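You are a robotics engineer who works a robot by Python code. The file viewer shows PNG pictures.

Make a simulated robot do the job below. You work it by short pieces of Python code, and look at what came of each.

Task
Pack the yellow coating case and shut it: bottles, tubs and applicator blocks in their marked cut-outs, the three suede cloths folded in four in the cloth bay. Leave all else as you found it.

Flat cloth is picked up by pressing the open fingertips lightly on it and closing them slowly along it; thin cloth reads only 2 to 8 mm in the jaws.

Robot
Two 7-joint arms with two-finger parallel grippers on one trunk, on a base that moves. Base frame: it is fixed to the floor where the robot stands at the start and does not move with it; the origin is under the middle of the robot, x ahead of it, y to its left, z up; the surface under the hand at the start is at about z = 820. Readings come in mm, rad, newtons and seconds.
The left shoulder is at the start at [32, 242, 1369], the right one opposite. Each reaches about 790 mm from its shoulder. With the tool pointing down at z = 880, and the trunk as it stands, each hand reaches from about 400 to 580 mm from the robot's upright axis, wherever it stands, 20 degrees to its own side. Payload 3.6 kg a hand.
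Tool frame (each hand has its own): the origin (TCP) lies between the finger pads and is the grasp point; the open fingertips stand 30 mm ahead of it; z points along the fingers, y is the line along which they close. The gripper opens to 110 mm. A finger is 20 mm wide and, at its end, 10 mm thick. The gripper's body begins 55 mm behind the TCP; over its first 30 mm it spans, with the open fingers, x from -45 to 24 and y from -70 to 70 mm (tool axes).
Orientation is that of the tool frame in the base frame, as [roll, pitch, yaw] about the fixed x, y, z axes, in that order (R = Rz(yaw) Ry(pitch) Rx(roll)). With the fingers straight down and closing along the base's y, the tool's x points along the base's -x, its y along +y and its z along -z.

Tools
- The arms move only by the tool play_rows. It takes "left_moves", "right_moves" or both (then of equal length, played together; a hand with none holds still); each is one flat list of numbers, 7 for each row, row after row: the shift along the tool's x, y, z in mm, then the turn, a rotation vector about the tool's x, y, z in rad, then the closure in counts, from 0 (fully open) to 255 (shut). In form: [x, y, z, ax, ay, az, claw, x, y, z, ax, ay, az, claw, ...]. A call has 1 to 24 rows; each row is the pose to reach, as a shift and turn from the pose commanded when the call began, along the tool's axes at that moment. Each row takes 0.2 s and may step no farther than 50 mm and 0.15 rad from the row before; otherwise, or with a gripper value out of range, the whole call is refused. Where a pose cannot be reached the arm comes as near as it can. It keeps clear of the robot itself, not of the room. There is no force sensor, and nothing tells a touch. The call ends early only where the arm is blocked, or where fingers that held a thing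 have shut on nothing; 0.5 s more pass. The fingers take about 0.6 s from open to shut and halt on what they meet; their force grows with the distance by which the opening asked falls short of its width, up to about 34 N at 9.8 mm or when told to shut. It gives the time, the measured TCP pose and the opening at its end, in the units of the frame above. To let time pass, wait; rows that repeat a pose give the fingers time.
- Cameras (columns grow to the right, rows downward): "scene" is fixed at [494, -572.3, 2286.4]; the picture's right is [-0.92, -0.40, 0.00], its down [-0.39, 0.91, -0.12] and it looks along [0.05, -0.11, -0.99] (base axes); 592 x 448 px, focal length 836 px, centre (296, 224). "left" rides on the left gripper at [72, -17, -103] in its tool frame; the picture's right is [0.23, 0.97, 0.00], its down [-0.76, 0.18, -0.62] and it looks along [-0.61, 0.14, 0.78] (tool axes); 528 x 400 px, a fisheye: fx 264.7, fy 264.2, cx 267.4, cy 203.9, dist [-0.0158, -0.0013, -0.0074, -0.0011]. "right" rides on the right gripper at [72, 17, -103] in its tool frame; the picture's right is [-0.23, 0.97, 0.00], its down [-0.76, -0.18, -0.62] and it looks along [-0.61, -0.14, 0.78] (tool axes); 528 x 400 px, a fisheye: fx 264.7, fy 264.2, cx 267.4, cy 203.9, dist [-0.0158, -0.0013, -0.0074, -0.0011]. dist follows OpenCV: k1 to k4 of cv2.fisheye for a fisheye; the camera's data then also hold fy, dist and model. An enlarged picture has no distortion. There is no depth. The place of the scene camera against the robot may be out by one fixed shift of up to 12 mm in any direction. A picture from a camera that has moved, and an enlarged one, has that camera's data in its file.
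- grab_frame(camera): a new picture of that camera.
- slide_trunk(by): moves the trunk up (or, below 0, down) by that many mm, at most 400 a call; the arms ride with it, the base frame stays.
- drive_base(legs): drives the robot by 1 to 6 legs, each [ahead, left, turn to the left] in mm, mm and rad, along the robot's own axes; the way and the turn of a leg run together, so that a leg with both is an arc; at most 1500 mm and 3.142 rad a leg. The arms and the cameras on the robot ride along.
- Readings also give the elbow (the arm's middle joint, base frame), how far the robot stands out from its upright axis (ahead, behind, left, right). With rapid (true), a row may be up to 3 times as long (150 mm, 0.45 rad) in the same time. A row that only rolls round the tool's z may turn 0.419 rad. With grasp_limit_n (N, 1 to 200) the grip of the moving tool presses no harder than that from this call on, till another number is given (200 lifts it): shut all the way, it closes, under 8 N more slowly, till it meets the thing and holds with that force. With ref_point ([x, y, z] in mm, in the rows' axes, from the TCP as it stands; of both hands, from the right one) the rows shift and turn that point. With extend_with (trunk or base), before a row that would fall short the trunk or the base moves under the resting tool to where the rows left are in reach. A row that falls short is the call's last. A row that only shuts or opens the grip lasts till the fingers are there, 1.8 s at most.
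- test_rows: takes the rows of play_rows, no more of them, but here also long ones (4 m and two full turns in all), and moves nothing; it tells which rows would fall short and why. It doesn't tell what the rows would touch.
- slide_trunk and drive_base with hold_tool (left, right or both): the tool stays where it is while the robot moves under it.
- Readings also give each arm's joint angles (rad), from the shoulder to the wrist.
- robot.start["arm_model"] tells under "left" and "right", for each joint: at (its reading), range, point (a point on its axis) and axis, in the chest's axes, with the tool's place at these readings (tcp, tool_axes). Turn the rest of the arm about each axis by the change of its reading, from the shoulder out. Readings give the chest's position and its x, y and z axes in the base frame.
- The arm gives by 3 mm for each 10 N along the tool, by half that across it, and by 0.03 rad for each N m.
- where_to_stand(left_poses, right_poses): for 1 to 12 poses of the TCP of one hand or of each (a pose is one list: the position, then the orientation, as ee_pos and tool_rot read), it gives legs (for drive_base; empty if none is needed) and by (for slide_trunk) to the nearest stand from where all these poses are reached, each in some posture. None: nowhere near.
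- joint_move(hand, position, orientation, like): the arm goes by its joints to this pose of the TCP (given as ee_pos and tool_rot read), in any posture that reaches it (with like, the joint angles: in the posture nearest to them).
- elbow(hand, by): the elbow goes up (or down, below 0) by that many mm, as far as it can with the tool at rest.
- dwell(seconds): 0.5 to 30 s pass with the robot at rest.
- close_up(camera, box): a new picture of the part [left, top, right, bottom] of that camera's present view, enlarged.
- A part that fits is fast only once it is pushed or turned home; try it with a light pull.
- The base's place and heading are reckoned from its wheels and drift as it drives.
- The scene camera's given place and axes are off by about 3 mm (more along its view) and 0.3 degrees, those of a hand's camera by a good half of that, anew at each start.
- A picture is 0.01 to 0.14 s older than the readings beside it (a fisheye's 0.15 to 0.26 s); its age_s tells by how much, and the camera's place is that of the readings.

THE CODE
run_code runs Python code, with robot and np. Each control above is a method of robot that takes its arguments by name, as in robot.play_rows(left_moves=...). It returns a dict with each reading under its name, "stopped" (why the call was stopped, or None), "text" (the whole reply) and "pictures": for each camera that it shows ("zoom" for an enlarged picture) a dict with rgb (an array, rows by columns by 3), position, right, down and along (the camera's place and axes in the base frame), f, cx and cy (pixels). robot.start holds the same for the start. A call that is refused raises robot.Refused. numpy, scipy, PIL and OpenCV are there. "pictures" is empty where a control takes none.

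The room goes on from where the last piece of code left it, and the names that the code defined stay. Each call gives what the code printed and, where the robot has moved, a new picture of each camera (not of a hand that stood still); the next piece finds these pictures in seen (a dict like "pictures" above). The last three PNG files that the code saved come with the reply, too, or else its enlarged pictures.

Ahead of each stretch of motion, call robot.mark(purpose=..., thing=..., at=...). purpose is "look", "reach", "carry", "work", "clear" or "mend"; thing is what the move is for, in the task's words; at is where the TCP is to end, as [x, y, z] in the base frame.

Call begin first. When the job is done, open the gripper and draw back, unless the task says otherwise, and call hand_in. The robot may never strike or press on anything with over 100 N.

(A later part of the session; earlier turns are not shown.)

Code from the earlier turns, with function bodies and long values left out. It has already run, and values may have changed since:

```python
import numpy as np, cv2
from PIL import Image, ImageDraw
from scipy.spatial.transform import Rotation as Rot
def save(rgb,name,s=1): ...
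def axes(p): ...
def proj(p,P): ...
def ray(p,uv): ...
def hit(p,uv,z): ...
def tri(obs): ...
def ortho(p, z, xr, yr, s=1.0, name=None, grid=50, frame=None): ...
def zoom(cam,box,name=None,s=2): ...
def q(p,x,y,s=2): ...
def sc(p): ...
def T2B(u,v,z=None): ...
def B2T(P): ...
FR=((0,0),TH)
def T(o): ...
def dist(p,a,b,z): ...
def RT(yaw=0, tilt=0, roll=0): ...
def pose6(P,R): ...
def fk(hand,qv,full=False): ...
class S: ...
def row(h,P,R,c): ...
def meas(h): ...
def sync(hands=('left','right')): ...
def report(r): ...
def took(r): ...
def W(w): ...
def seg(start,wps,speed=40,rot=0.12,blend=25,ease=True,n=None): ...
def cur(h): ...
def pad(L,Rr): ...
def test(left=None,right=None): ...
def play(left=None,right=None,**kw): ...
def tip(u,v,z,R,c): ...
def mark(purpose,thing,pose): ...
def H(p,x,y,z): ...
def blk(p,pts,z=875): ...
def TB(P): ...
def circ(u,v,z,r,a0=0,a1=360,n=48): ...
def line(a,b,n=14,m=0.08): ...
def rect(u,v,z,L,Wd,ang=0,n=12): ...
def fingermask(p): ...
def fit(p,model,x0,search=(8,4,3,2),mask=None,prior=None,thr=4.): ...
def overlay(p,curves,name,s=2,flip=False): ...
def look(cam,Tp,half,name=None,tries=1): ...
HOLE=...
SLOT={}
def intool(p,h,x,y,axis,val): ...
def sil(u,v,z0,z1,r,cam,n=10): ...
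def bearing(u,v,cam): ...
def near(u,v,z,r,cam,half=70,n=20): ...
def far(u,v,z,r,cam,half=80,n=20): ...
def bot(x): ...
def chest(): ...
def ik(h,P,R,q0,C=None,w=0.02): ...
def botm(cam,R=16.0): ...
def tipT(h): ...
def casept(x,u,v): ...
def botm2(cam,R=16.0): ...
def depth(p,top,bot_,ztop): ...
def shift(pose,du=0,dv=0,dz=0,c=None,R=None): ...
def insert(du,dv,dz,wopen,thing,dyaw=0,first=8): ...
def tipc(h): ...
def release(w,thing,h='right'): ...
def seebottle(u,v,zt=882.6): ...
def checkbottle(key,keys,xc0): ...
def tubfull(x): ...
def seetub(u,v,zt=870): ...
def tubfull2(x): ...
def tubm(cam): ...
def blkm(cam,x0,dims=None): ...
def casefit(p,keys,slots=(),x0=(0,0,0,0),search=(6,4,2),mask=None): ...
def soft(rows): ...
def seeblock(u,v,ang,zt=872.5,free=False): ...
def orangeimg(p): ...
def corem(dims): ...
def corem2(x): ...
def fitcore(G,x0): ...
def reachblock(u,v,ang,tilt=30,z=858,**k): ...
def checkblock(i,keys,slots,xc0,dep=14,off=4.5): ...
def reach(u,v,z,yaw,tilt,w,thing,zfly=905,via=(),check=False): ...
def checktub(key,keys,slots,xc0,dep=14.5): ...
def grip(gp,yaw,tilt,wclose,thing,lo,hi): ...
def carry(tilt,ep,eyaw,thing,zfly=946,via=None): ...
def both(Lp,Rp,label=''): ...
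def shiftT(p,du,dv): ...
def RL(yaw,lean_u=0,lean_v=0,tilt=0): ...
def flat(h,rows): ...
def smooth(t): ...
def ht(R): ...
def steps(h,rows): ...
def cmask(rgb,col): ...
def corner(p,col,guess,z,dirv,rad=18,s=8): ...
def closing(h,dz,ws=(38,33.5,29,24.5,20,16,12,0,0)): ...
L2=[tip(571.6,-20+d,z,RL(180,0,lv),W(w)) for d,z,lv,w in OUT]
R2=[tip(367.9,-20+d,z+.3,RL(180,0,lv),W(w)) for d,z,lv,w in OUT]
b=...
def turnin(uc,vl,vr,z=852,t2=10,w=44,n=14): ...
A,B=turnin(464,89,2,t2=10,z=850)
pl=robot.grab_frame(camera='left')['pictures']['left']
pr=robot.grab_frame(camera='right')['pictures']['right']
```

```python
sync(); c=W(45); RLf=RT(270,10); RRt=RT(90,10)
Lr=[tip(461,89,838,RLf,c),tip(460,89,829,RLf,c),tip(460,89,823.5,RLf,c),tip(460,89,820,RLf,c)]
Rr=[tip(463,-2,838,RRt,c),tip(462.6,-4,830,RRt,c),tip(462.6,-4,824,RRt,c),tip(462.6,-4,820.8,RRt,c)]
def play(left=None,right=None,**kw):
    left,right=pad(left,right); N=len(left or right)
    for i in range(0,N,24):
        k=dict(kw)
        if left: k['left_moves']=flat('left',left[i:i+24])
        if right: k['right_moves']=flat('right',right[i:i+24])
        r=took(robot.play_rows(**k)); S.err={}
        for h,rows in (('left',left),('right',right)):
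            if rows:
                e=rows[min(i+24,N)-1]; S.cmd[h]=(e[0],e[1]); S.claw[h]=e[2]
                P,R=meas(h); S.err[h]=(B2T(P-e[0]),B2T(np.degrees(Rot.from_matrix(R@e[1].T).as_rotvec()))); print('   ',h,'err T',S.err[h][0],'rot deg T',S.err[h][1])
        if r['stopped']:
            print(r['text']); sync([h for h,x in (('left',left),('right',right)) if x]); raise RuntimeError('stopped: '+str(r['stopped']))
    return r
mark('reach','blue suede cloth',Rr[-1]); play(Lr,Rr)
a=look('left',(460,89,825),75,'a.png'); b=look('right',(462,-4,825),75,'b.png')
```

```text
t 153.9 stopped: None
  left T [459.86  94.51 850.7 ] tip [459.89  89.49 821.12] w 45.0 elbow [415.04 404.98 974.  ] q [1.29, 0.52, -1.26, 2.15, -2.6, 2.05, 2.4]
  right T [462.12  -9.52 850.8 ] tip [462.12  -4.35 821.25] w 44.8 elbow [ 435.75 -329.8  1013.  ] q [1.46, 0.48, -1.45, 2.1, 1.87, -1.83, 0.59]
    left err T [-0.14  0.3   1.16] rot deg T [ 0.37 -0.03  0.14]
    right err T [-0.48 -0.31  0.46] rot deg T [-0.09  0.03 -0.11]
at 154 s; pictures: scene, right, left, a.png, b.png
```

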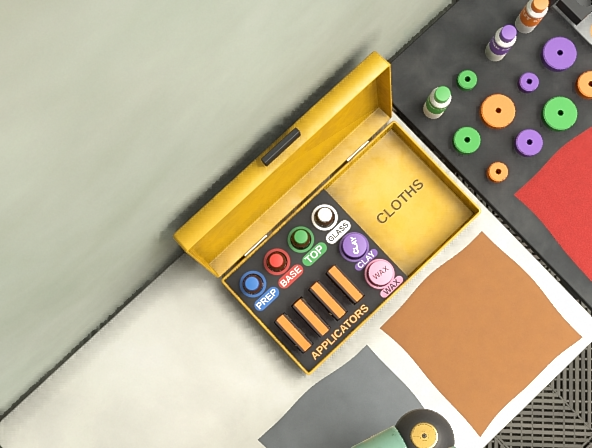

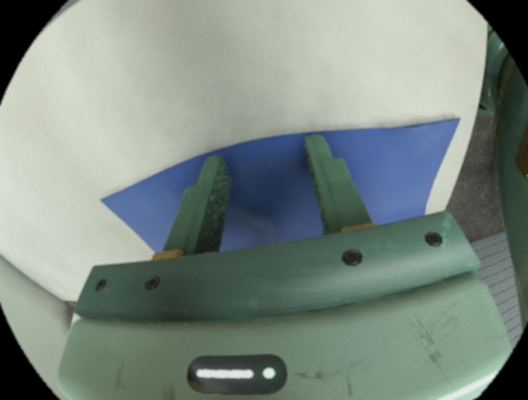

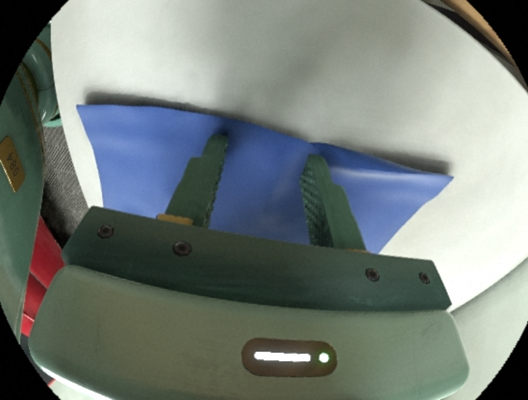

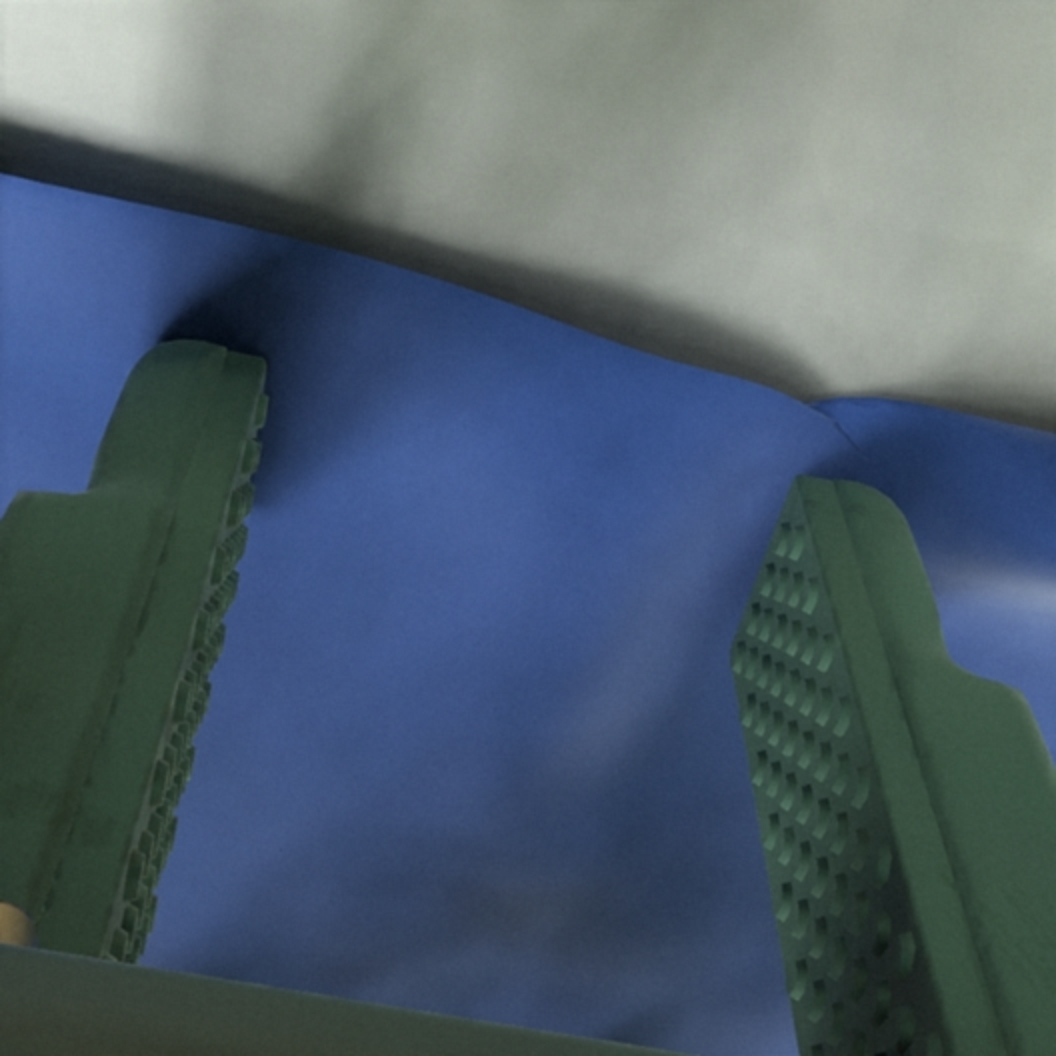

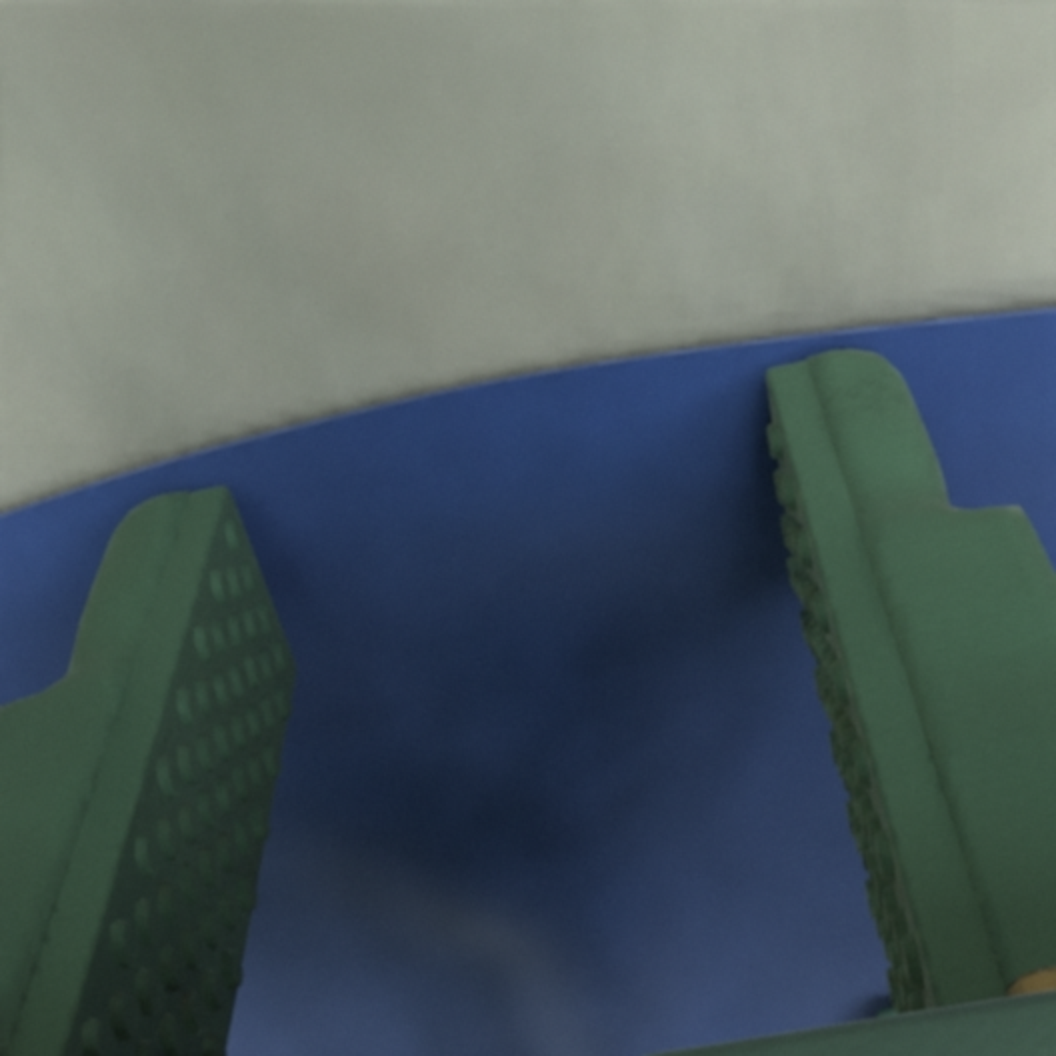

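```python
def press(target=2.1,hands=('left','right')):
    kw={}
    for h in hands:
        dz=-(target-max(S.err[h][0][2],0)); kw[h]=[shift(cur(h),0,0,min(dz,0.0))]
    play(**kw)
def gather(h,dtilt=3.2,ws=(41,36.5,32,27.5,23,18,13,0,0),dz=-0.4):
    s=cur(h); tp=s[0]+30*s[1][:,2]+10*s[1][:,0]; out=[]
    for i,w in enumerate(ws):
        f=(i+1)/len(ws); R=s[1]@Rot.from_euler('y',-np.radians(dtilt*f)).as_matrix()
        out.append((tp-30*R[:,2]-10*R[:,0]+np.array([0,0,dz*f]),R,W(w)))
    return out
mark('work','blue suede cloth',cur('right')); press()
A=gather('left'); B=gather('right'); print(ht(A[-1][1]),ht(B[-1][1]))
if min(S.err['left'][0][2],S.err['right'][0][2])>1.4:
    play(A,B)
a=look('left',(460,89,825),75,'a.png'); b=look('right',(462,-4,825),75,'b.png')
```

```text
t 154.4 stopped: None
  left T [459.83  94.06 850.7 ] tip [459.86  89.04 821.12] w 45.0 elbow [415.13 404.26 974.1 ] q [1.29, 0.52, -1.26, 2.14, -2.6, 2.05, 2.4]
  right T [462.23  -9.25 849.6 ] tip [462.21  -4.09 820.05] w 44.8 elbow [ 435.67 -329.62 1012.  ] q [1.46, 0.48, -1.45, 2.1, 1.87, -1.83, 0.58]
    left err T [-0.17 -0.15  2.1 ] rot deg T [ 0.37 -0.03  0.14]
    right err T [-0.37 -0.05  0.9 ] rot deg T [-0.09  0.03  0.  ]
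(np.float64(-90.00000000000003), np.float64(13.199999999999996)) (np.float64(90.0), np.float64(13.2))
at 154 s; pictures: scene, a.png, b.png
```

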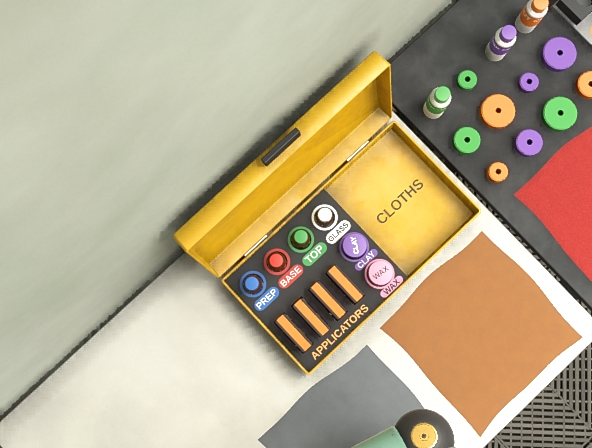

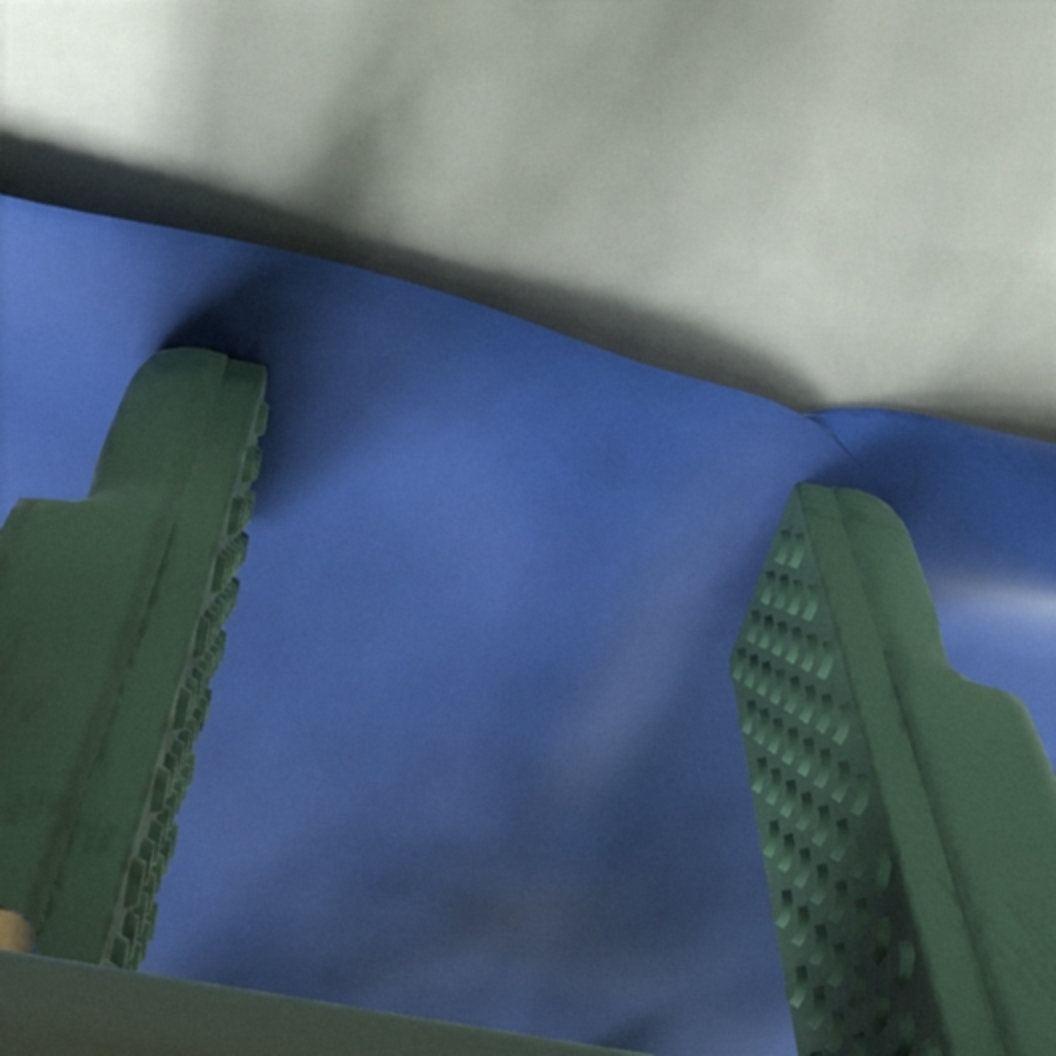

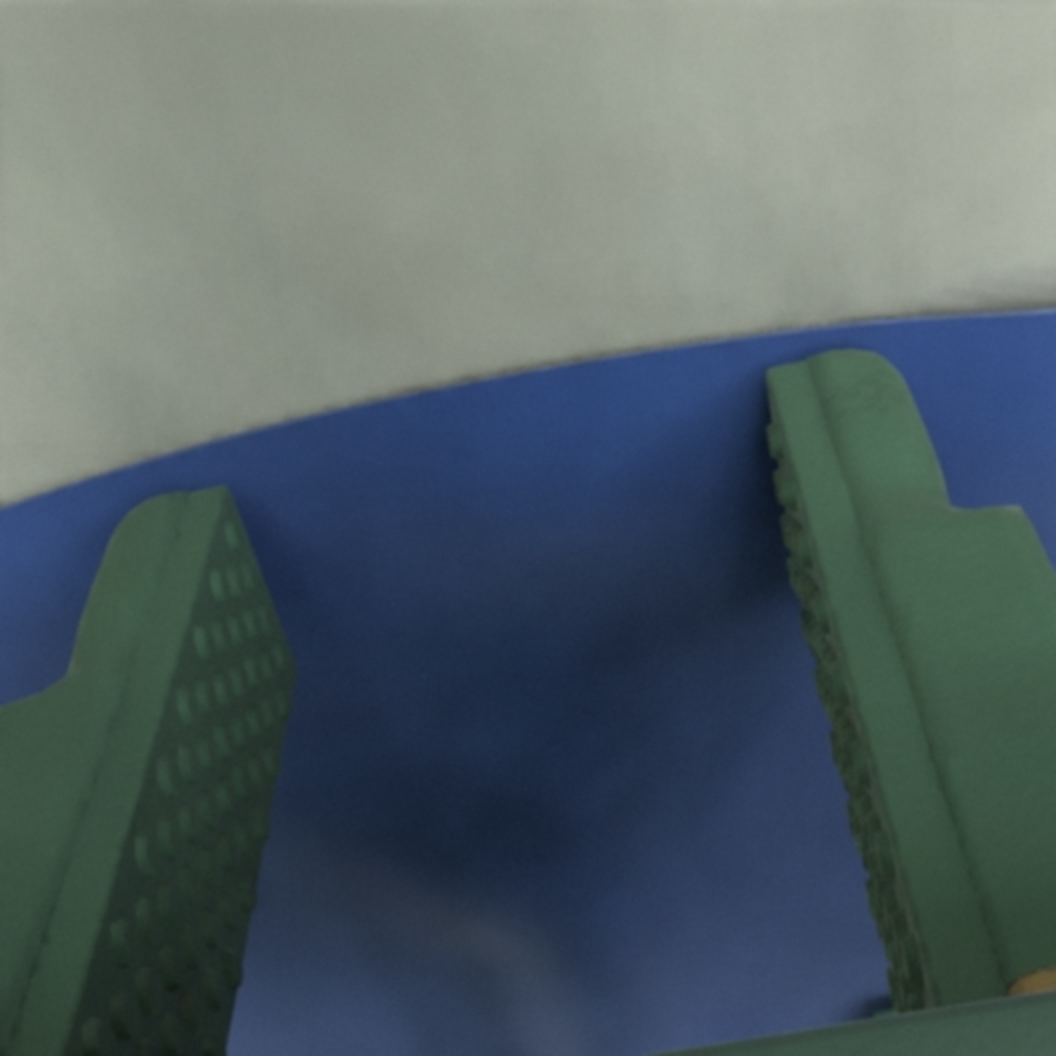

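```python
eL=S.err['left']; press(2.5,('right',)); S.err['left']=eL
if S.err['right'][0][2]>1.4:
    play(gather('left'),gather('right'))
a=look('left',(460,89,825),75,'a.png'); b=look('right',(462,-4,825),75,'b.png')
```

```text
t 154.8 stopped: None
  left T [459.79  94.15 850.7 ] tip [459.82  89.19 821.11] w 45.0 elbow [415.13 404.26 974.1 ] q [1.29, 0.52, -1.26, 2.14, -2.6, 2.05, 2.4]
  right T [462.36  -9.31 849.5 ] tip [462.41  -4.14 819.95] w 44.8 elbow [ 435.67 -329.62 1012.  ] q [1.46, 0.48, -1.45, 2.09, 1.86, -1.83, 0.58]
    right err T [-0.24 -0.1   2.4 ] rot deg T [-0.09 -0.09 -0.02]
t 157.0 stopped: None
  left T [459.97  95.75 851.2 ] tip [459.94  89.12 821.94] w 8.2 elbow [405.68 414.22 967.1 ] q [1.24, 0.55, -1.22, 2.16, -2.58, 2.0, 2.39]
  right T [462.05 -10.86 849.5 ] tip [462.06  -3.99 820.3 ] w 4.0 elbow [ 428.05 -339.69 1003.9 ] q [1.42, 0.52, -1.41, 2.12, 1.83, -1.78, 0.53]
    left err T [-0.03 -0.21  2.79] rot deg T [ 0.42  0.03 -0.1 ]
    right err T [-0.55  0.11  2.59] rot deg T [ 0.04  0.02 -0.17]
at 157 s; pictures: scene, right, left, a.png, b.png
```

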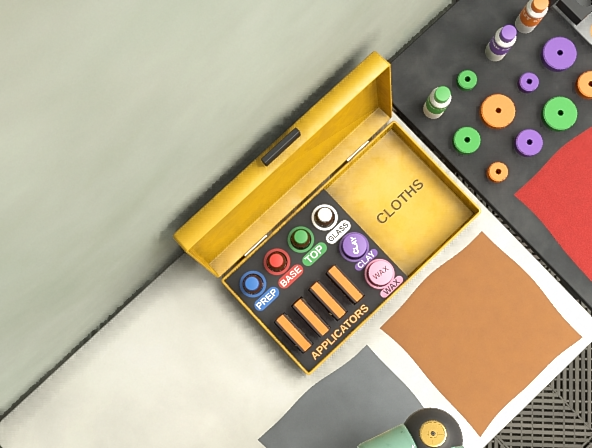

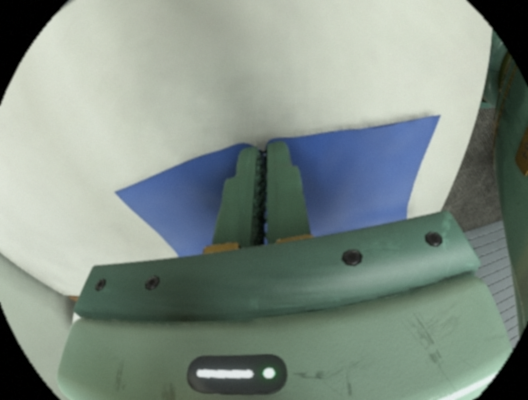

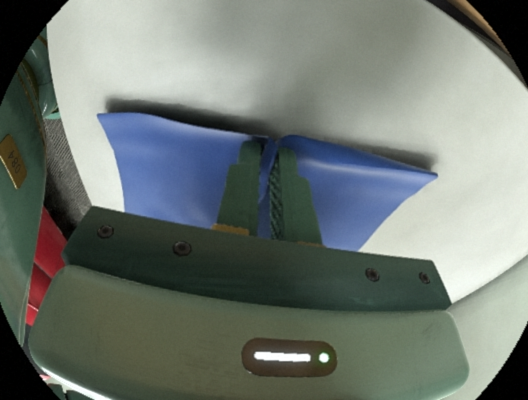

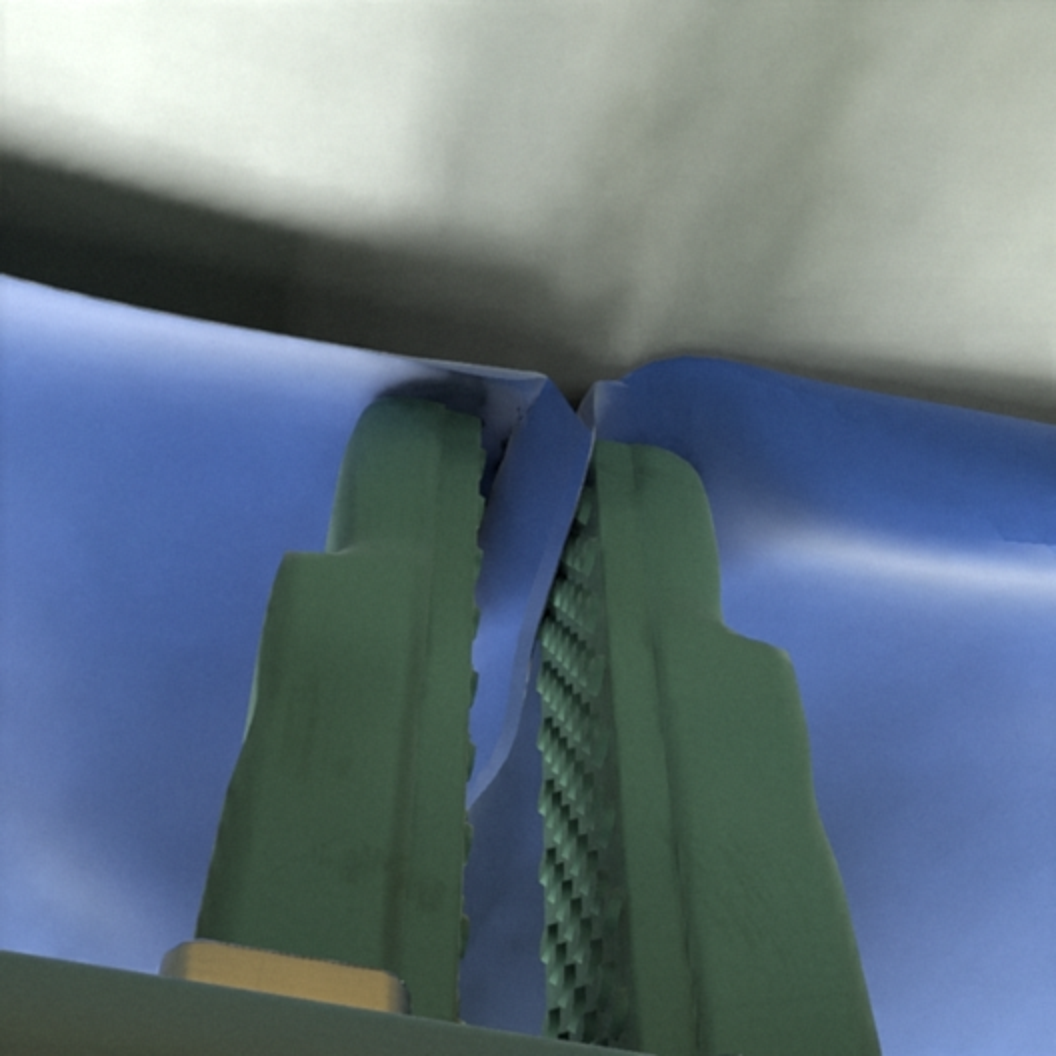

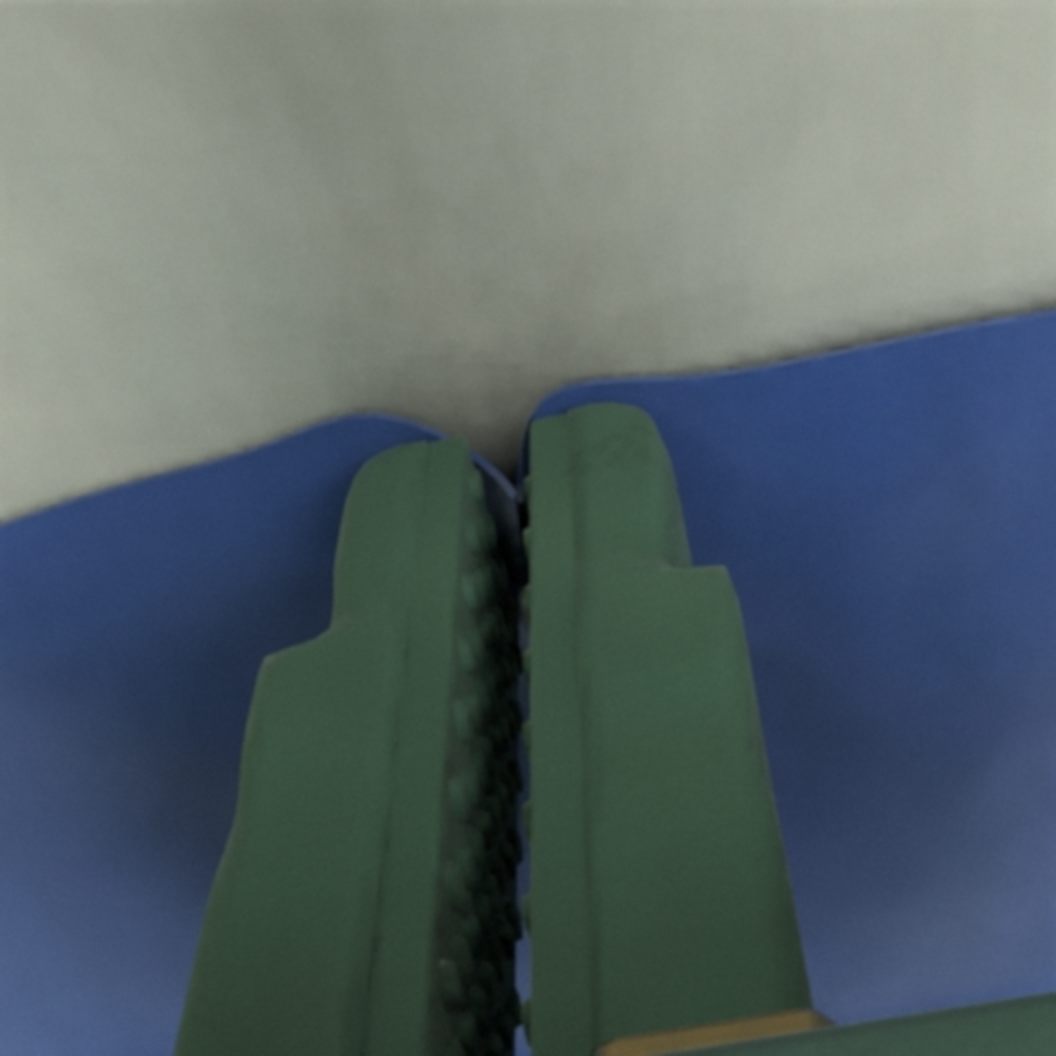

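```python
sL=cur('left'); sR=cur('right')
prof=((2.5,0),(5,0),(12,0),(30,0),(58,2),(90,8),(122,18),(148,30),(163,38),(166,40))
Lr=[shift(sL,du,0,dz) for dz,du in prof]; Rr=[shift(sR,du,0,dz+1) for dz,du in prof]
mark('carry','blue suede cloth',Rr[-1]); play(Lr,Rr)
a=zoom('left',[140,20,400,240],'a.png'); b=zoom('right',[130,20,400,240],'b.png')
```

```text
t 160.1 stopped: None
  left T [ 499.61   95.11 1014.6 ] tip [499.57  88.42 985.36] w 8.0 elbow [ 449.67  392.78 1073.9 ] q [1.64, 0.47, -1.07, 1.99, -2.32, 2.25, 2.26]
  right T [ 502.81  -11.56 1014.5 ] tip [502.83  -4.81 985.27] w 4.0 elbow [ 449.62 -329.11 1126.  ] q [1.84, 0.48, -1.31, 1.95, 2.36, -1.94, 0.56]
    left err T [-0.39 -0.85  0.19] rot deg T [0.31 0.09 0.06]
    right err T [ 0.21 -0.6   0.59] rot deg T [-0.19  0.03 -0.28]
at 161 s; pictures: scene, right, left, a.png, b.png
```

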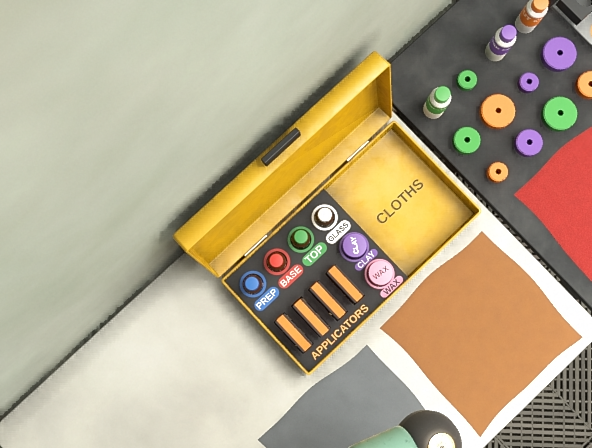

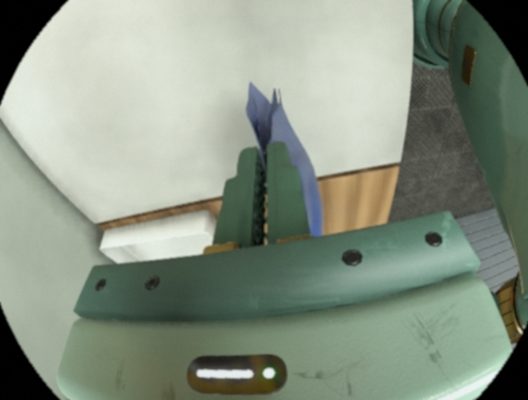

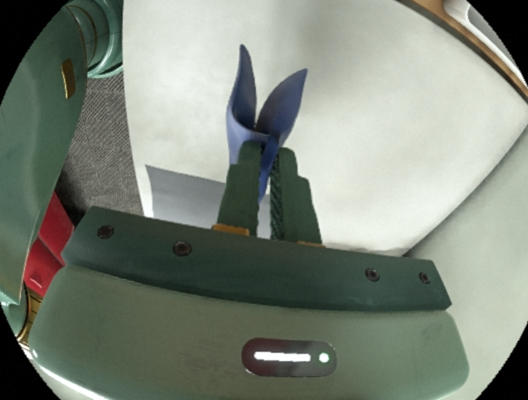

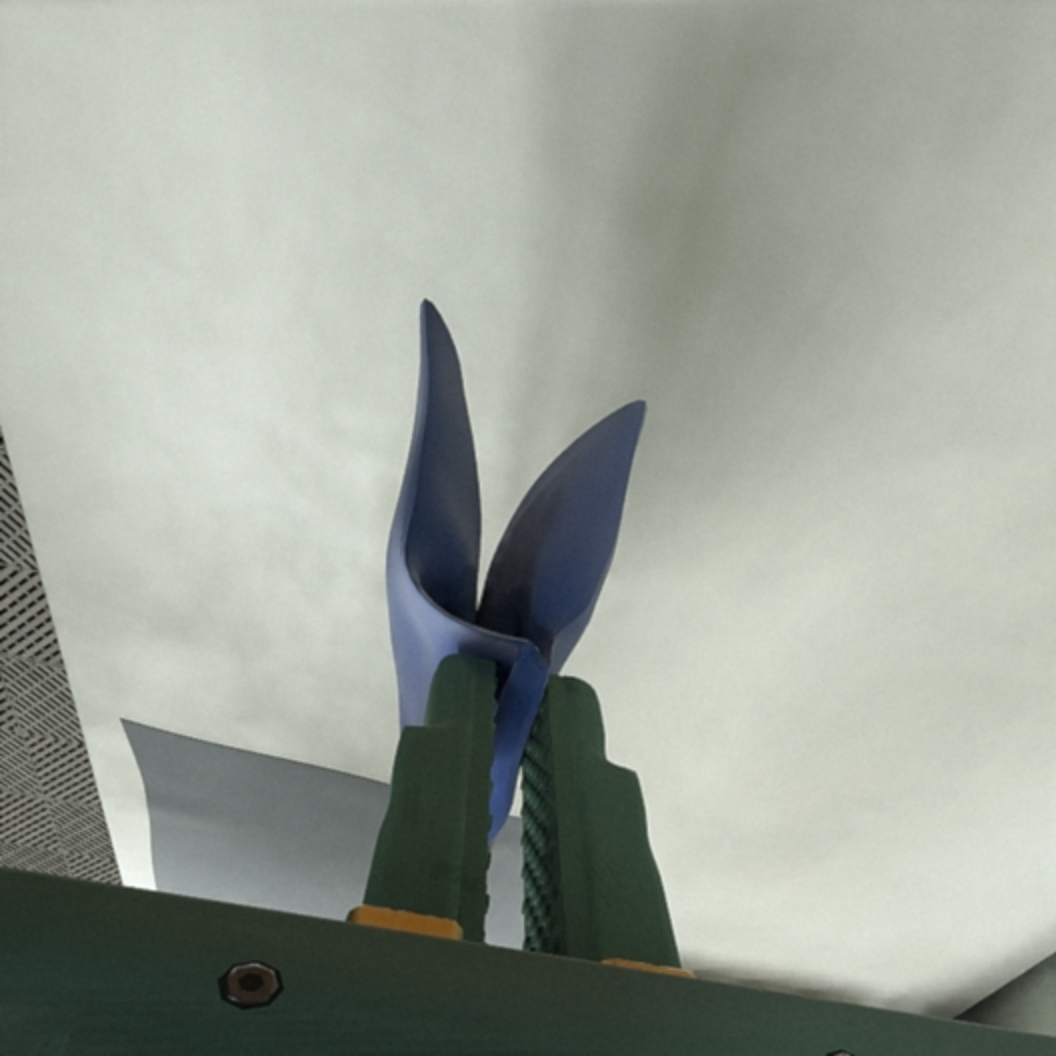

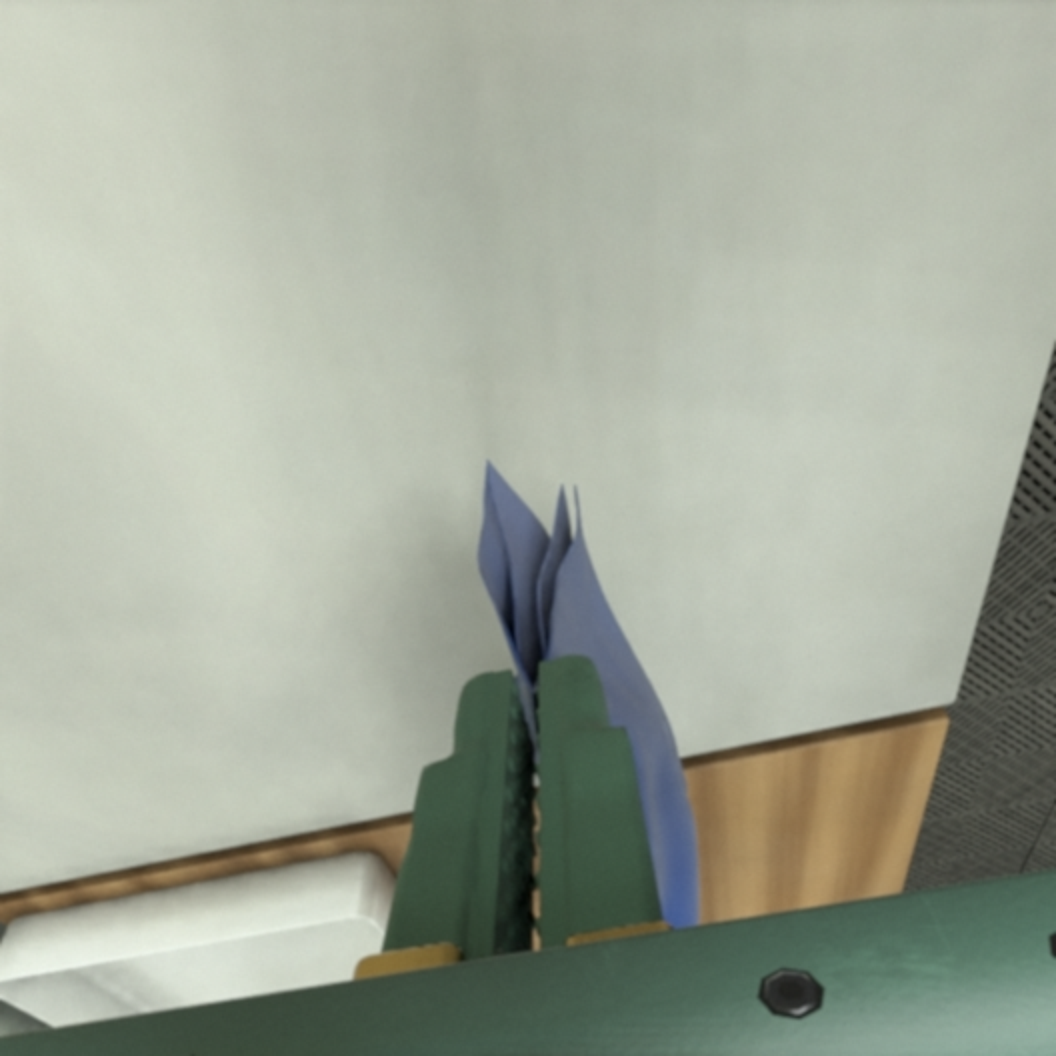

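```python
robot.mark(purpose='carry',thing='blue suede cloth',at=[float(a) for a in T2B(500,-635,1014)])
r=took(robot.drive_base(legs=[[0,-630,0]])); sync()
print(B2T(r['robot x, y, heading'][:2]),np.degrees(r['robot x, y, heading'][2]))
```

```text
t 164.9 stopped: None
  left T [ 499.99 -528.46 1014.7 ] tip [ 499.87 -535.15  985.46] w 8.0 elbow [ 453.31 -230.24 1074.1 ] q [1.64, 0.47, -1.07, 1.99, -2.32, 2.25, 2.26]
  right T [ 501.9  -634.93 1014.4 ] tip [ 501.97 -628.18  985.17] w 4.0 elbow [ 445.72 -952.36 1124.9 ] q [1.84, 0.48, -1.31, 1.95, 2.36, -1.94, 0.56]
[  57.85 -586.47] -24.293410513546903
at 165 s; pictures: scene, right, left
```

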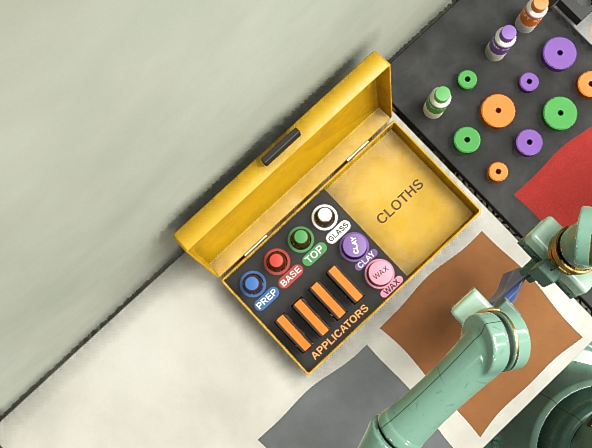

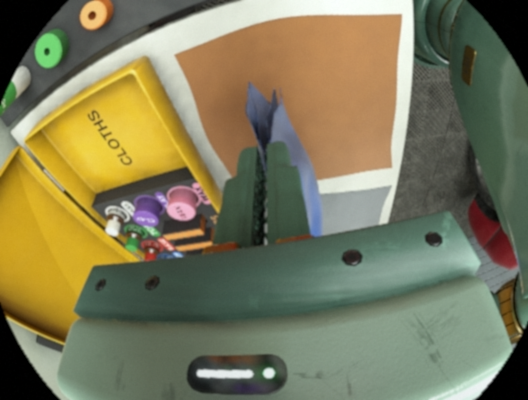

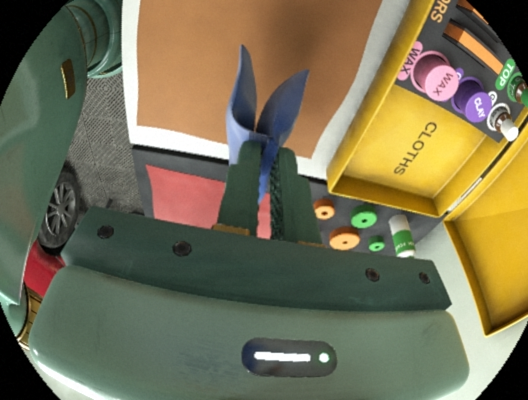

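```python
PP={}
for c in ('scene','left','right'):
    PP[c]=robot.grab_frame(camera=c)['pictures'][c]
    I=Image.fromarray(PP[c]['rgb'].astype(np.uint8)); I.resize((I.width*2,I.height*2),Image.BICUBIC).save(c+'.png')
print(HOLE); print(SLOT)
print({k:v for k,v in S.last.items() if k not in('text','arm_model')})
```

```text
{'blue': (np.float64(784.6681344783441), np.float64(-301.89186219673314), np.float64(18.238540934601794), np.float64(22.566430809433893)), 'red': (np.float64(784.5741860474468), np.float64(-357.80608962447184), np.float64(18.227126225744826), np.float64(22.59531905999965)), 'green': (np.float64(784.4503042942064), np.float64(-413.8737255506198), np.float64(18.321978766681447), np.float64(22.621411729017264)), 'white': (np.float64(784.3455768711642), np.float64(-469.954189310185), np.float64(18.30216496193125), np.float64(22.582173421301107)), 'clay': (np.float64(712.3864712181595), np.float64(-471.8113711182243), np.float64(22.09947395924626), np.float64(25.588829088162584)), 'wax': (np.float64(649.3290940423457), np.float64(-471.6878287296052), np.float64(22.171913315288123), np.float64(25.612254569357777))}
{0: (676.45, -295.85, 72.5, 25.15, -0.12), 1: (np.float64(676.3377502720836), np.float64(-335.796792876763), np.float64(72.50886284537019), np.float64(25.123856131653177), np.float64(-0.09451311076615153)), 2: (np.float64(676.2586820703931), np.float64(-375.73511522862395), np.float64(72.51723251432382), np.float64(25.17625648391544), np.float64(-0.12844312800163324)), 3: (np.float64(676.1737311576783), np.float64(-415.70792891263727), np.float64(72.53393344104575), np.float64(25.194264568469112), np.float64(-0.12580427024609725))}
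{'stopped': None, 'clock': 164.9, 'left_ee_pos': [247.8, -684.0, 1014.7], 'left_tool_rot': [-3.14, 0.225, 1.15], 'left_grip_width': 8.0, 'left_joint angles': [1.637, 0.475, -1.068, 1.99, -2.32, 2.253, 2.258], 'left_elbow': [323.9, -391.9, 1074.1], 'right_ee_pos': [207.1, -782.4, 1014.4], 'right_tool_rot': [3.14, 0.227, -1.997], 'right_grip_width': 4.0, 'right_joint angles': [1.836, 0.48, -1.307, 1.946, 2.36, -1.941, 0.555], 'right_elbow': [29.0, -1051.1, 1124.9], 'trunk travel left (down, up)': [-224.0, 539.0], 'robot x, y, heading': [-180.8, -560.9, -0.424], 'stands out': [500.0, 320.0, 430.0, 430.0], 'chest position': [-103.9, -595.4, 1110.7], 'chest axes': [[0.8888, -0.3995, -0.2248], [0.4099, 0.9121, -0.0004], [0.2052, -0.0918, 0.9744]], 'pictures': {'scene': {'position': array([ 494. , -572.3, 2286.4]), 'right': array([-0.92, -0.4 ,  0.  ]), 'down': array([-0.39,  0.91, -0.12]), 'along': array([ 0.05, -0.11, -0.99]), 'f': 836.0, 'cx': 296.0, 'cy': 224.0, 'age_s': 0.108, 'rgb': array([[[198, 200, 177],
        [197, 197, 176],
        [196, 197, 175],
        ...,
        [ 87,  86,  83],
        [ 75,  74,  71],
        [ 19,  18,  16]],

       [[195, 198, 175],
        [195, 196, 175],
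        [196, 197, 175],
        ...,
        [ 84,  83,  80],
        [ 86,  85,  82],
        [ 56,  55,  53]],

       [[197, 198, 176],
        [196, 198, 175],
        [196, 198, 175],
        ...,
        [ 85,  85,  81],
        [ 83,  82,  78],
        [ 54,  53,  51]],

       ...,

       [[137, 136, 120],
        [199, 198, 181],
        [208, 206, 190],
        ...,
        [144, 138, 127],
        [147, 141, 129],
        [137, 131, 119]],

       [[ 74,  76,  61],
        [150, 150, 134],
        [201, 200, 184],
        ...,
        [149, 143, 131],
        [134, 128, 117],
        [132, 125, 113]],

       [[ 68,  70,  57],
        [ 78,  79,  64],
        [163, 162, 146],
        ...,
        [108, 102,  90],
        [127, 121, 110],
        [135, 128, 117]]], shape=(448, 592, 3), dtype=uint8)}, 'right': {'position': array([ 189.9, -302.2, 1242. ]), 'right': array([0.22, 0.98, 0.  ]), 'down': array([ 0.77, -0.18,  0.62]), 'along': array([ 0.6 , -0.13, -0.79]), 'f': 264.7, 'cx': 267.4, 'cy': 203.9, 'fy': 264.2, 'dist': array([-0.02, -0.  , -0.01, -0.  ]), 'model': 'fisheye', 'age_s': 0.192, 'rgb': array([[[0, 0, 0],
        [0, 0, 0],
        [0, 0, 0],
        ...,
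        [0, 0, 0],
        [0, 0, 0],
        [0, 0, 0]],

       [[0, 0, 0],
        [0, 0, 0],
        [0, 0, 1],
        ...,
        [1, 1, 1],
        [0, 0, 1],
        [0, 0, 0]],

       [[0, 0, 0],
        [0, 0, 0],
        [0, 0, 0],
        ...,
        [0, 0, 0],
        [0, 0, 1],
        [0, 0, 1]],

       ...,

       [[0, 0, 0],
        [0, 0, 0],
        [1, 0, 0],
        ...,
        [0, 1, 0],
        [0, 0, 0],
        [0, 0, 0]],

       [[0, 0, 1],
        [0, 0, 0],
        [1, 0, 0],
        ...,
        [1, 1, 0],
        [1, 1, 0],
        [0, 1, 0]],

       [[1, 1, 0],
        [1, 1, 1],
        [0, 0, 0],
        ...,
        [0, 1, 0],
        [0, 0, 0],
        [0, 0, 0]]], shape=(400, 528, 3), dtype=uint8)}, 'left': {'position': array([ 271.3,  -75.8, 1236.1]), 'right': array([-0.23,  0.97,  0.  ]), 'down': array([0.77, 0.18, 0.62]), 'along': array([ 0.6 ,  0.14, -0.79]), 'f': 264.7, 'cx': 267.4, 'cy': 203.9, 'fy': 264.2, 'dist': array([-0.02, -0.  , -0.01, -0.  ]), 'model': 'fisheye', 'age_s': 0.193, 'rgb': array([[[3, 2, 2],
        [2, 2, 2],
        [0, 0, 0],
        ...,
        [0, 0, 0],
        [0, 1, 1],
        [3, 0, 1]],

       [[3, 3, 4],
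        [1, 1, 1],
        [0, 0, 0],
        ...,
        [0, 0, 0],
        [0, 0, 0],
        [0, 0, 0]],

       [[0, 0, 1],
        [0, 1, 1],
        [2, 2, 2],
        ...,
        [0, 0, 0],
        [0, 0, 0],
        [0, 0, 0]],

       ...,

       [[0, 1, 0],
        [0, 1, 1],
        [0, 0, 0],
        ...,
        [0, 0, 0],
        [0, 0, 0],
        [0, 0, 0]],

       [[3, 3, 2],
        [2, 2, 1],
        [0, 0, 0],
        ...,
        [0, 0, 0],
        [0, 0, 0],
        [0, 0, 0]],

       [[1, 0, 2],
        [1, 1, 2],
        [1, 1, 1],
        ...,
        [1, 1, 1],
        [0, 0, 1],
        [2, 0, 1]]], shape=(400, 528, 3), dtype=uint8)}}, "left joints allow a turn about the tool's z of": [5.411, -1.047], "right joints allow a turn about the tool's z of": [3.316, -4.189], 'stopped in row 7 (right hand)': 'the held thing left the tool; the commanded pose is now the measured one'}
at 165 s; pictures: scene.png, left.png, right.png
```

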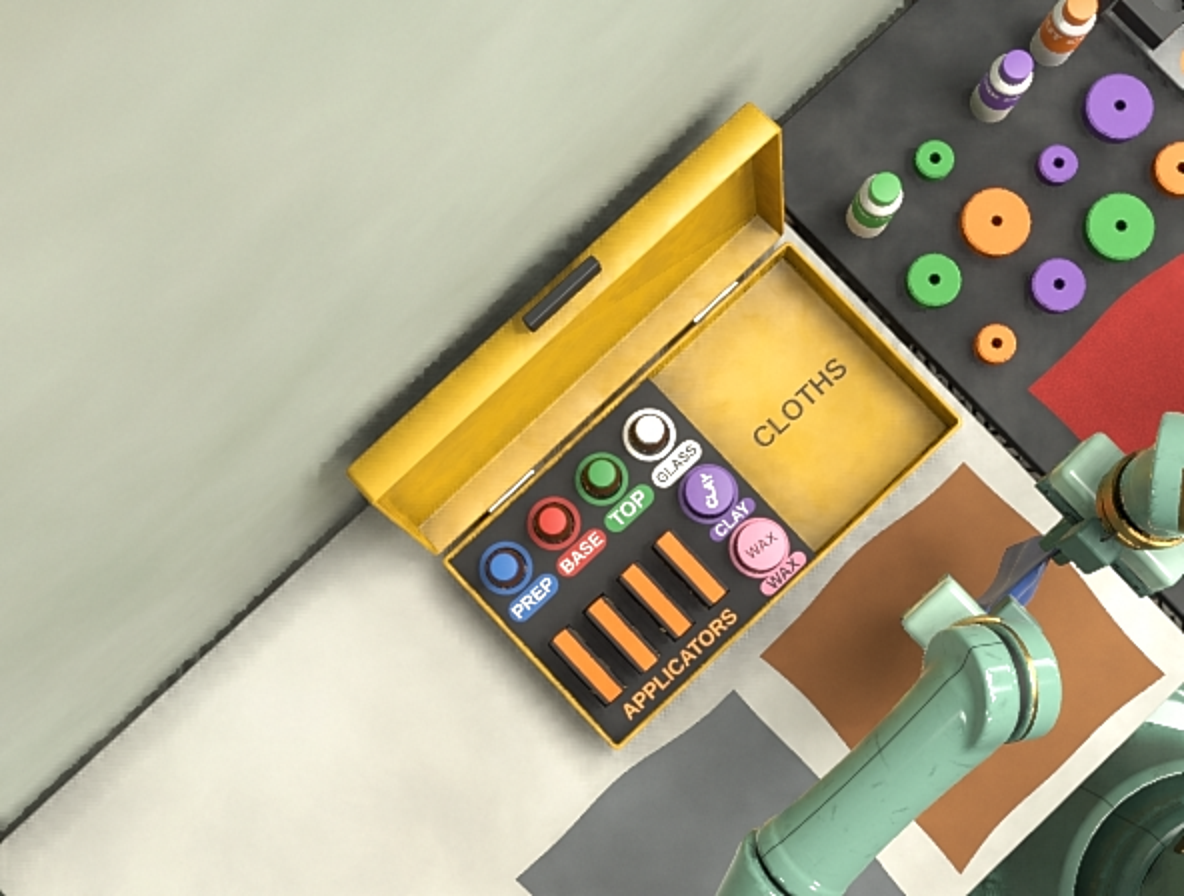

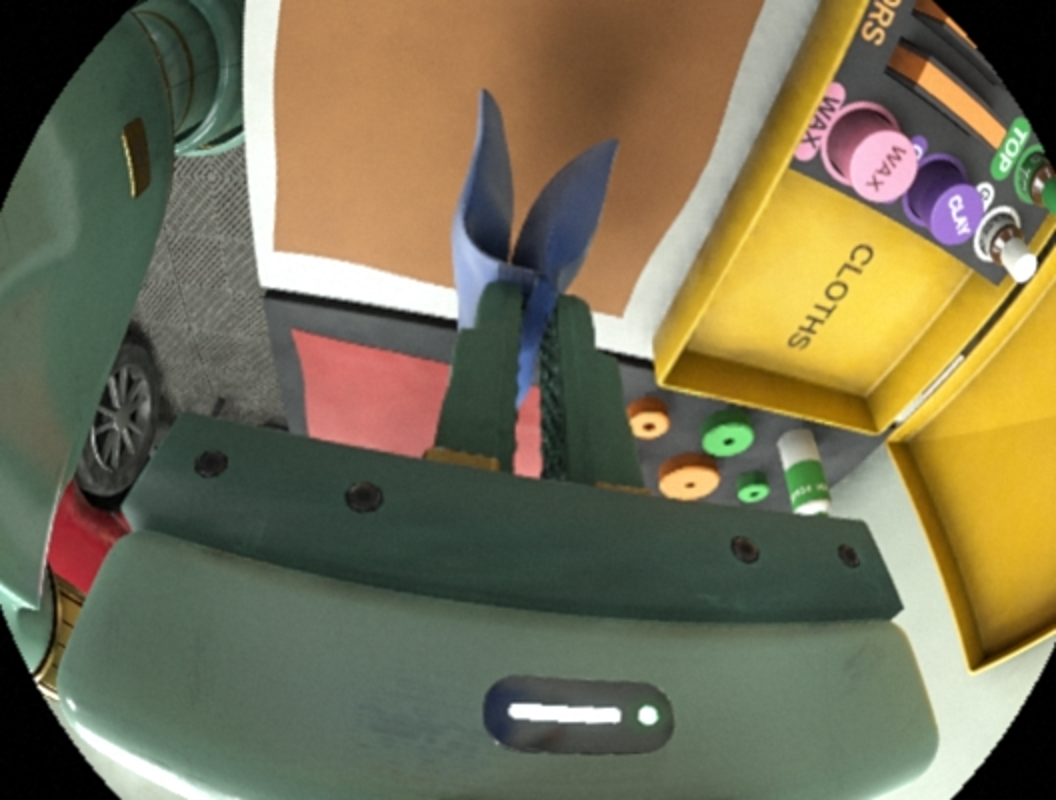

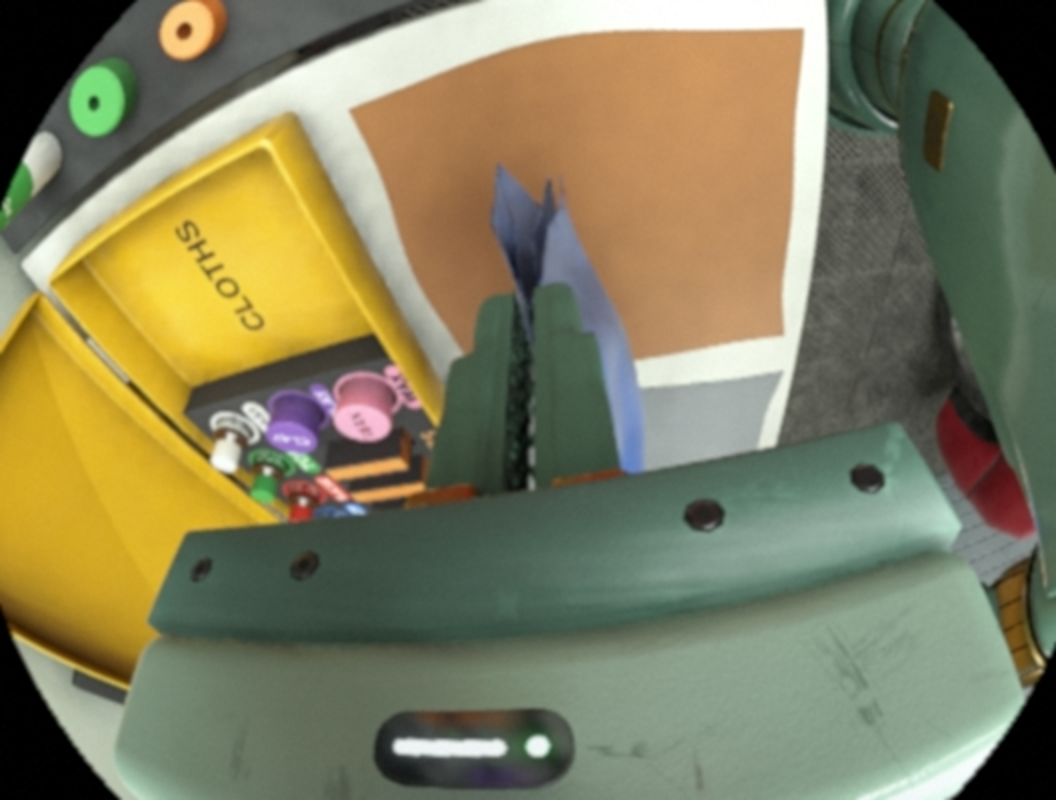

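```python
pl,pr,ps=PP['left'],PP['right'],sc(PP['scene'])
print(pl['right'],pl['dist'])
ims=[]
for nm,p,z in (('s',ps,865),('l',pl,862),('r',pr,862)):
    ortho(p,z,(570,900),(-720,-420),2,nm+'_o.png',50,FR); ims.append(Image.open(nm+'_o.png'))
I=Image.new('RGB',(sum(i.width for i in ims),ims[0].height))
x=0
for i in ims: I.paste(i,(x,0)); x+=i.width
I.save('bay.png')
import os
for nm in 'slr': os.remove(nm+'_o.png')
# corners
print('L front-right outer',H(pl,657,384,862),'back-right',H(pl,880,434,862))
print('R front-right outer',H(pr,289,113,862),'back-right',H(pr,50,275,862))
print('orange FR',H(pl,623,317,819),H(pr,350,109,819),'NR',H(pl,273,249,819),H(pr,804,29,819),'NL',H(pr,783,334,819))
```

```text
[ 0.98 -0.19 -0.05] [-0.02 -0.   -0.01 -0.  ]
L front-right outer [ 607.37 -676.11  862.  ] back-right [ 824.46 -677.65  862.  ]
R front-right outer [ 599.13 -686.43  862.  ] back-right [ 827.32 -682.11  862.  ]
orange FR [ 580.21 -660.58  819.  ] [ 586.51 -666.09  819.  ] NR [ 328.67 -654.21  819.  ] [ 334.47 -662.66  819.  ] NL [ 338.69 -419.28  819.  ]
at 165 s; pictures: bay.png
```

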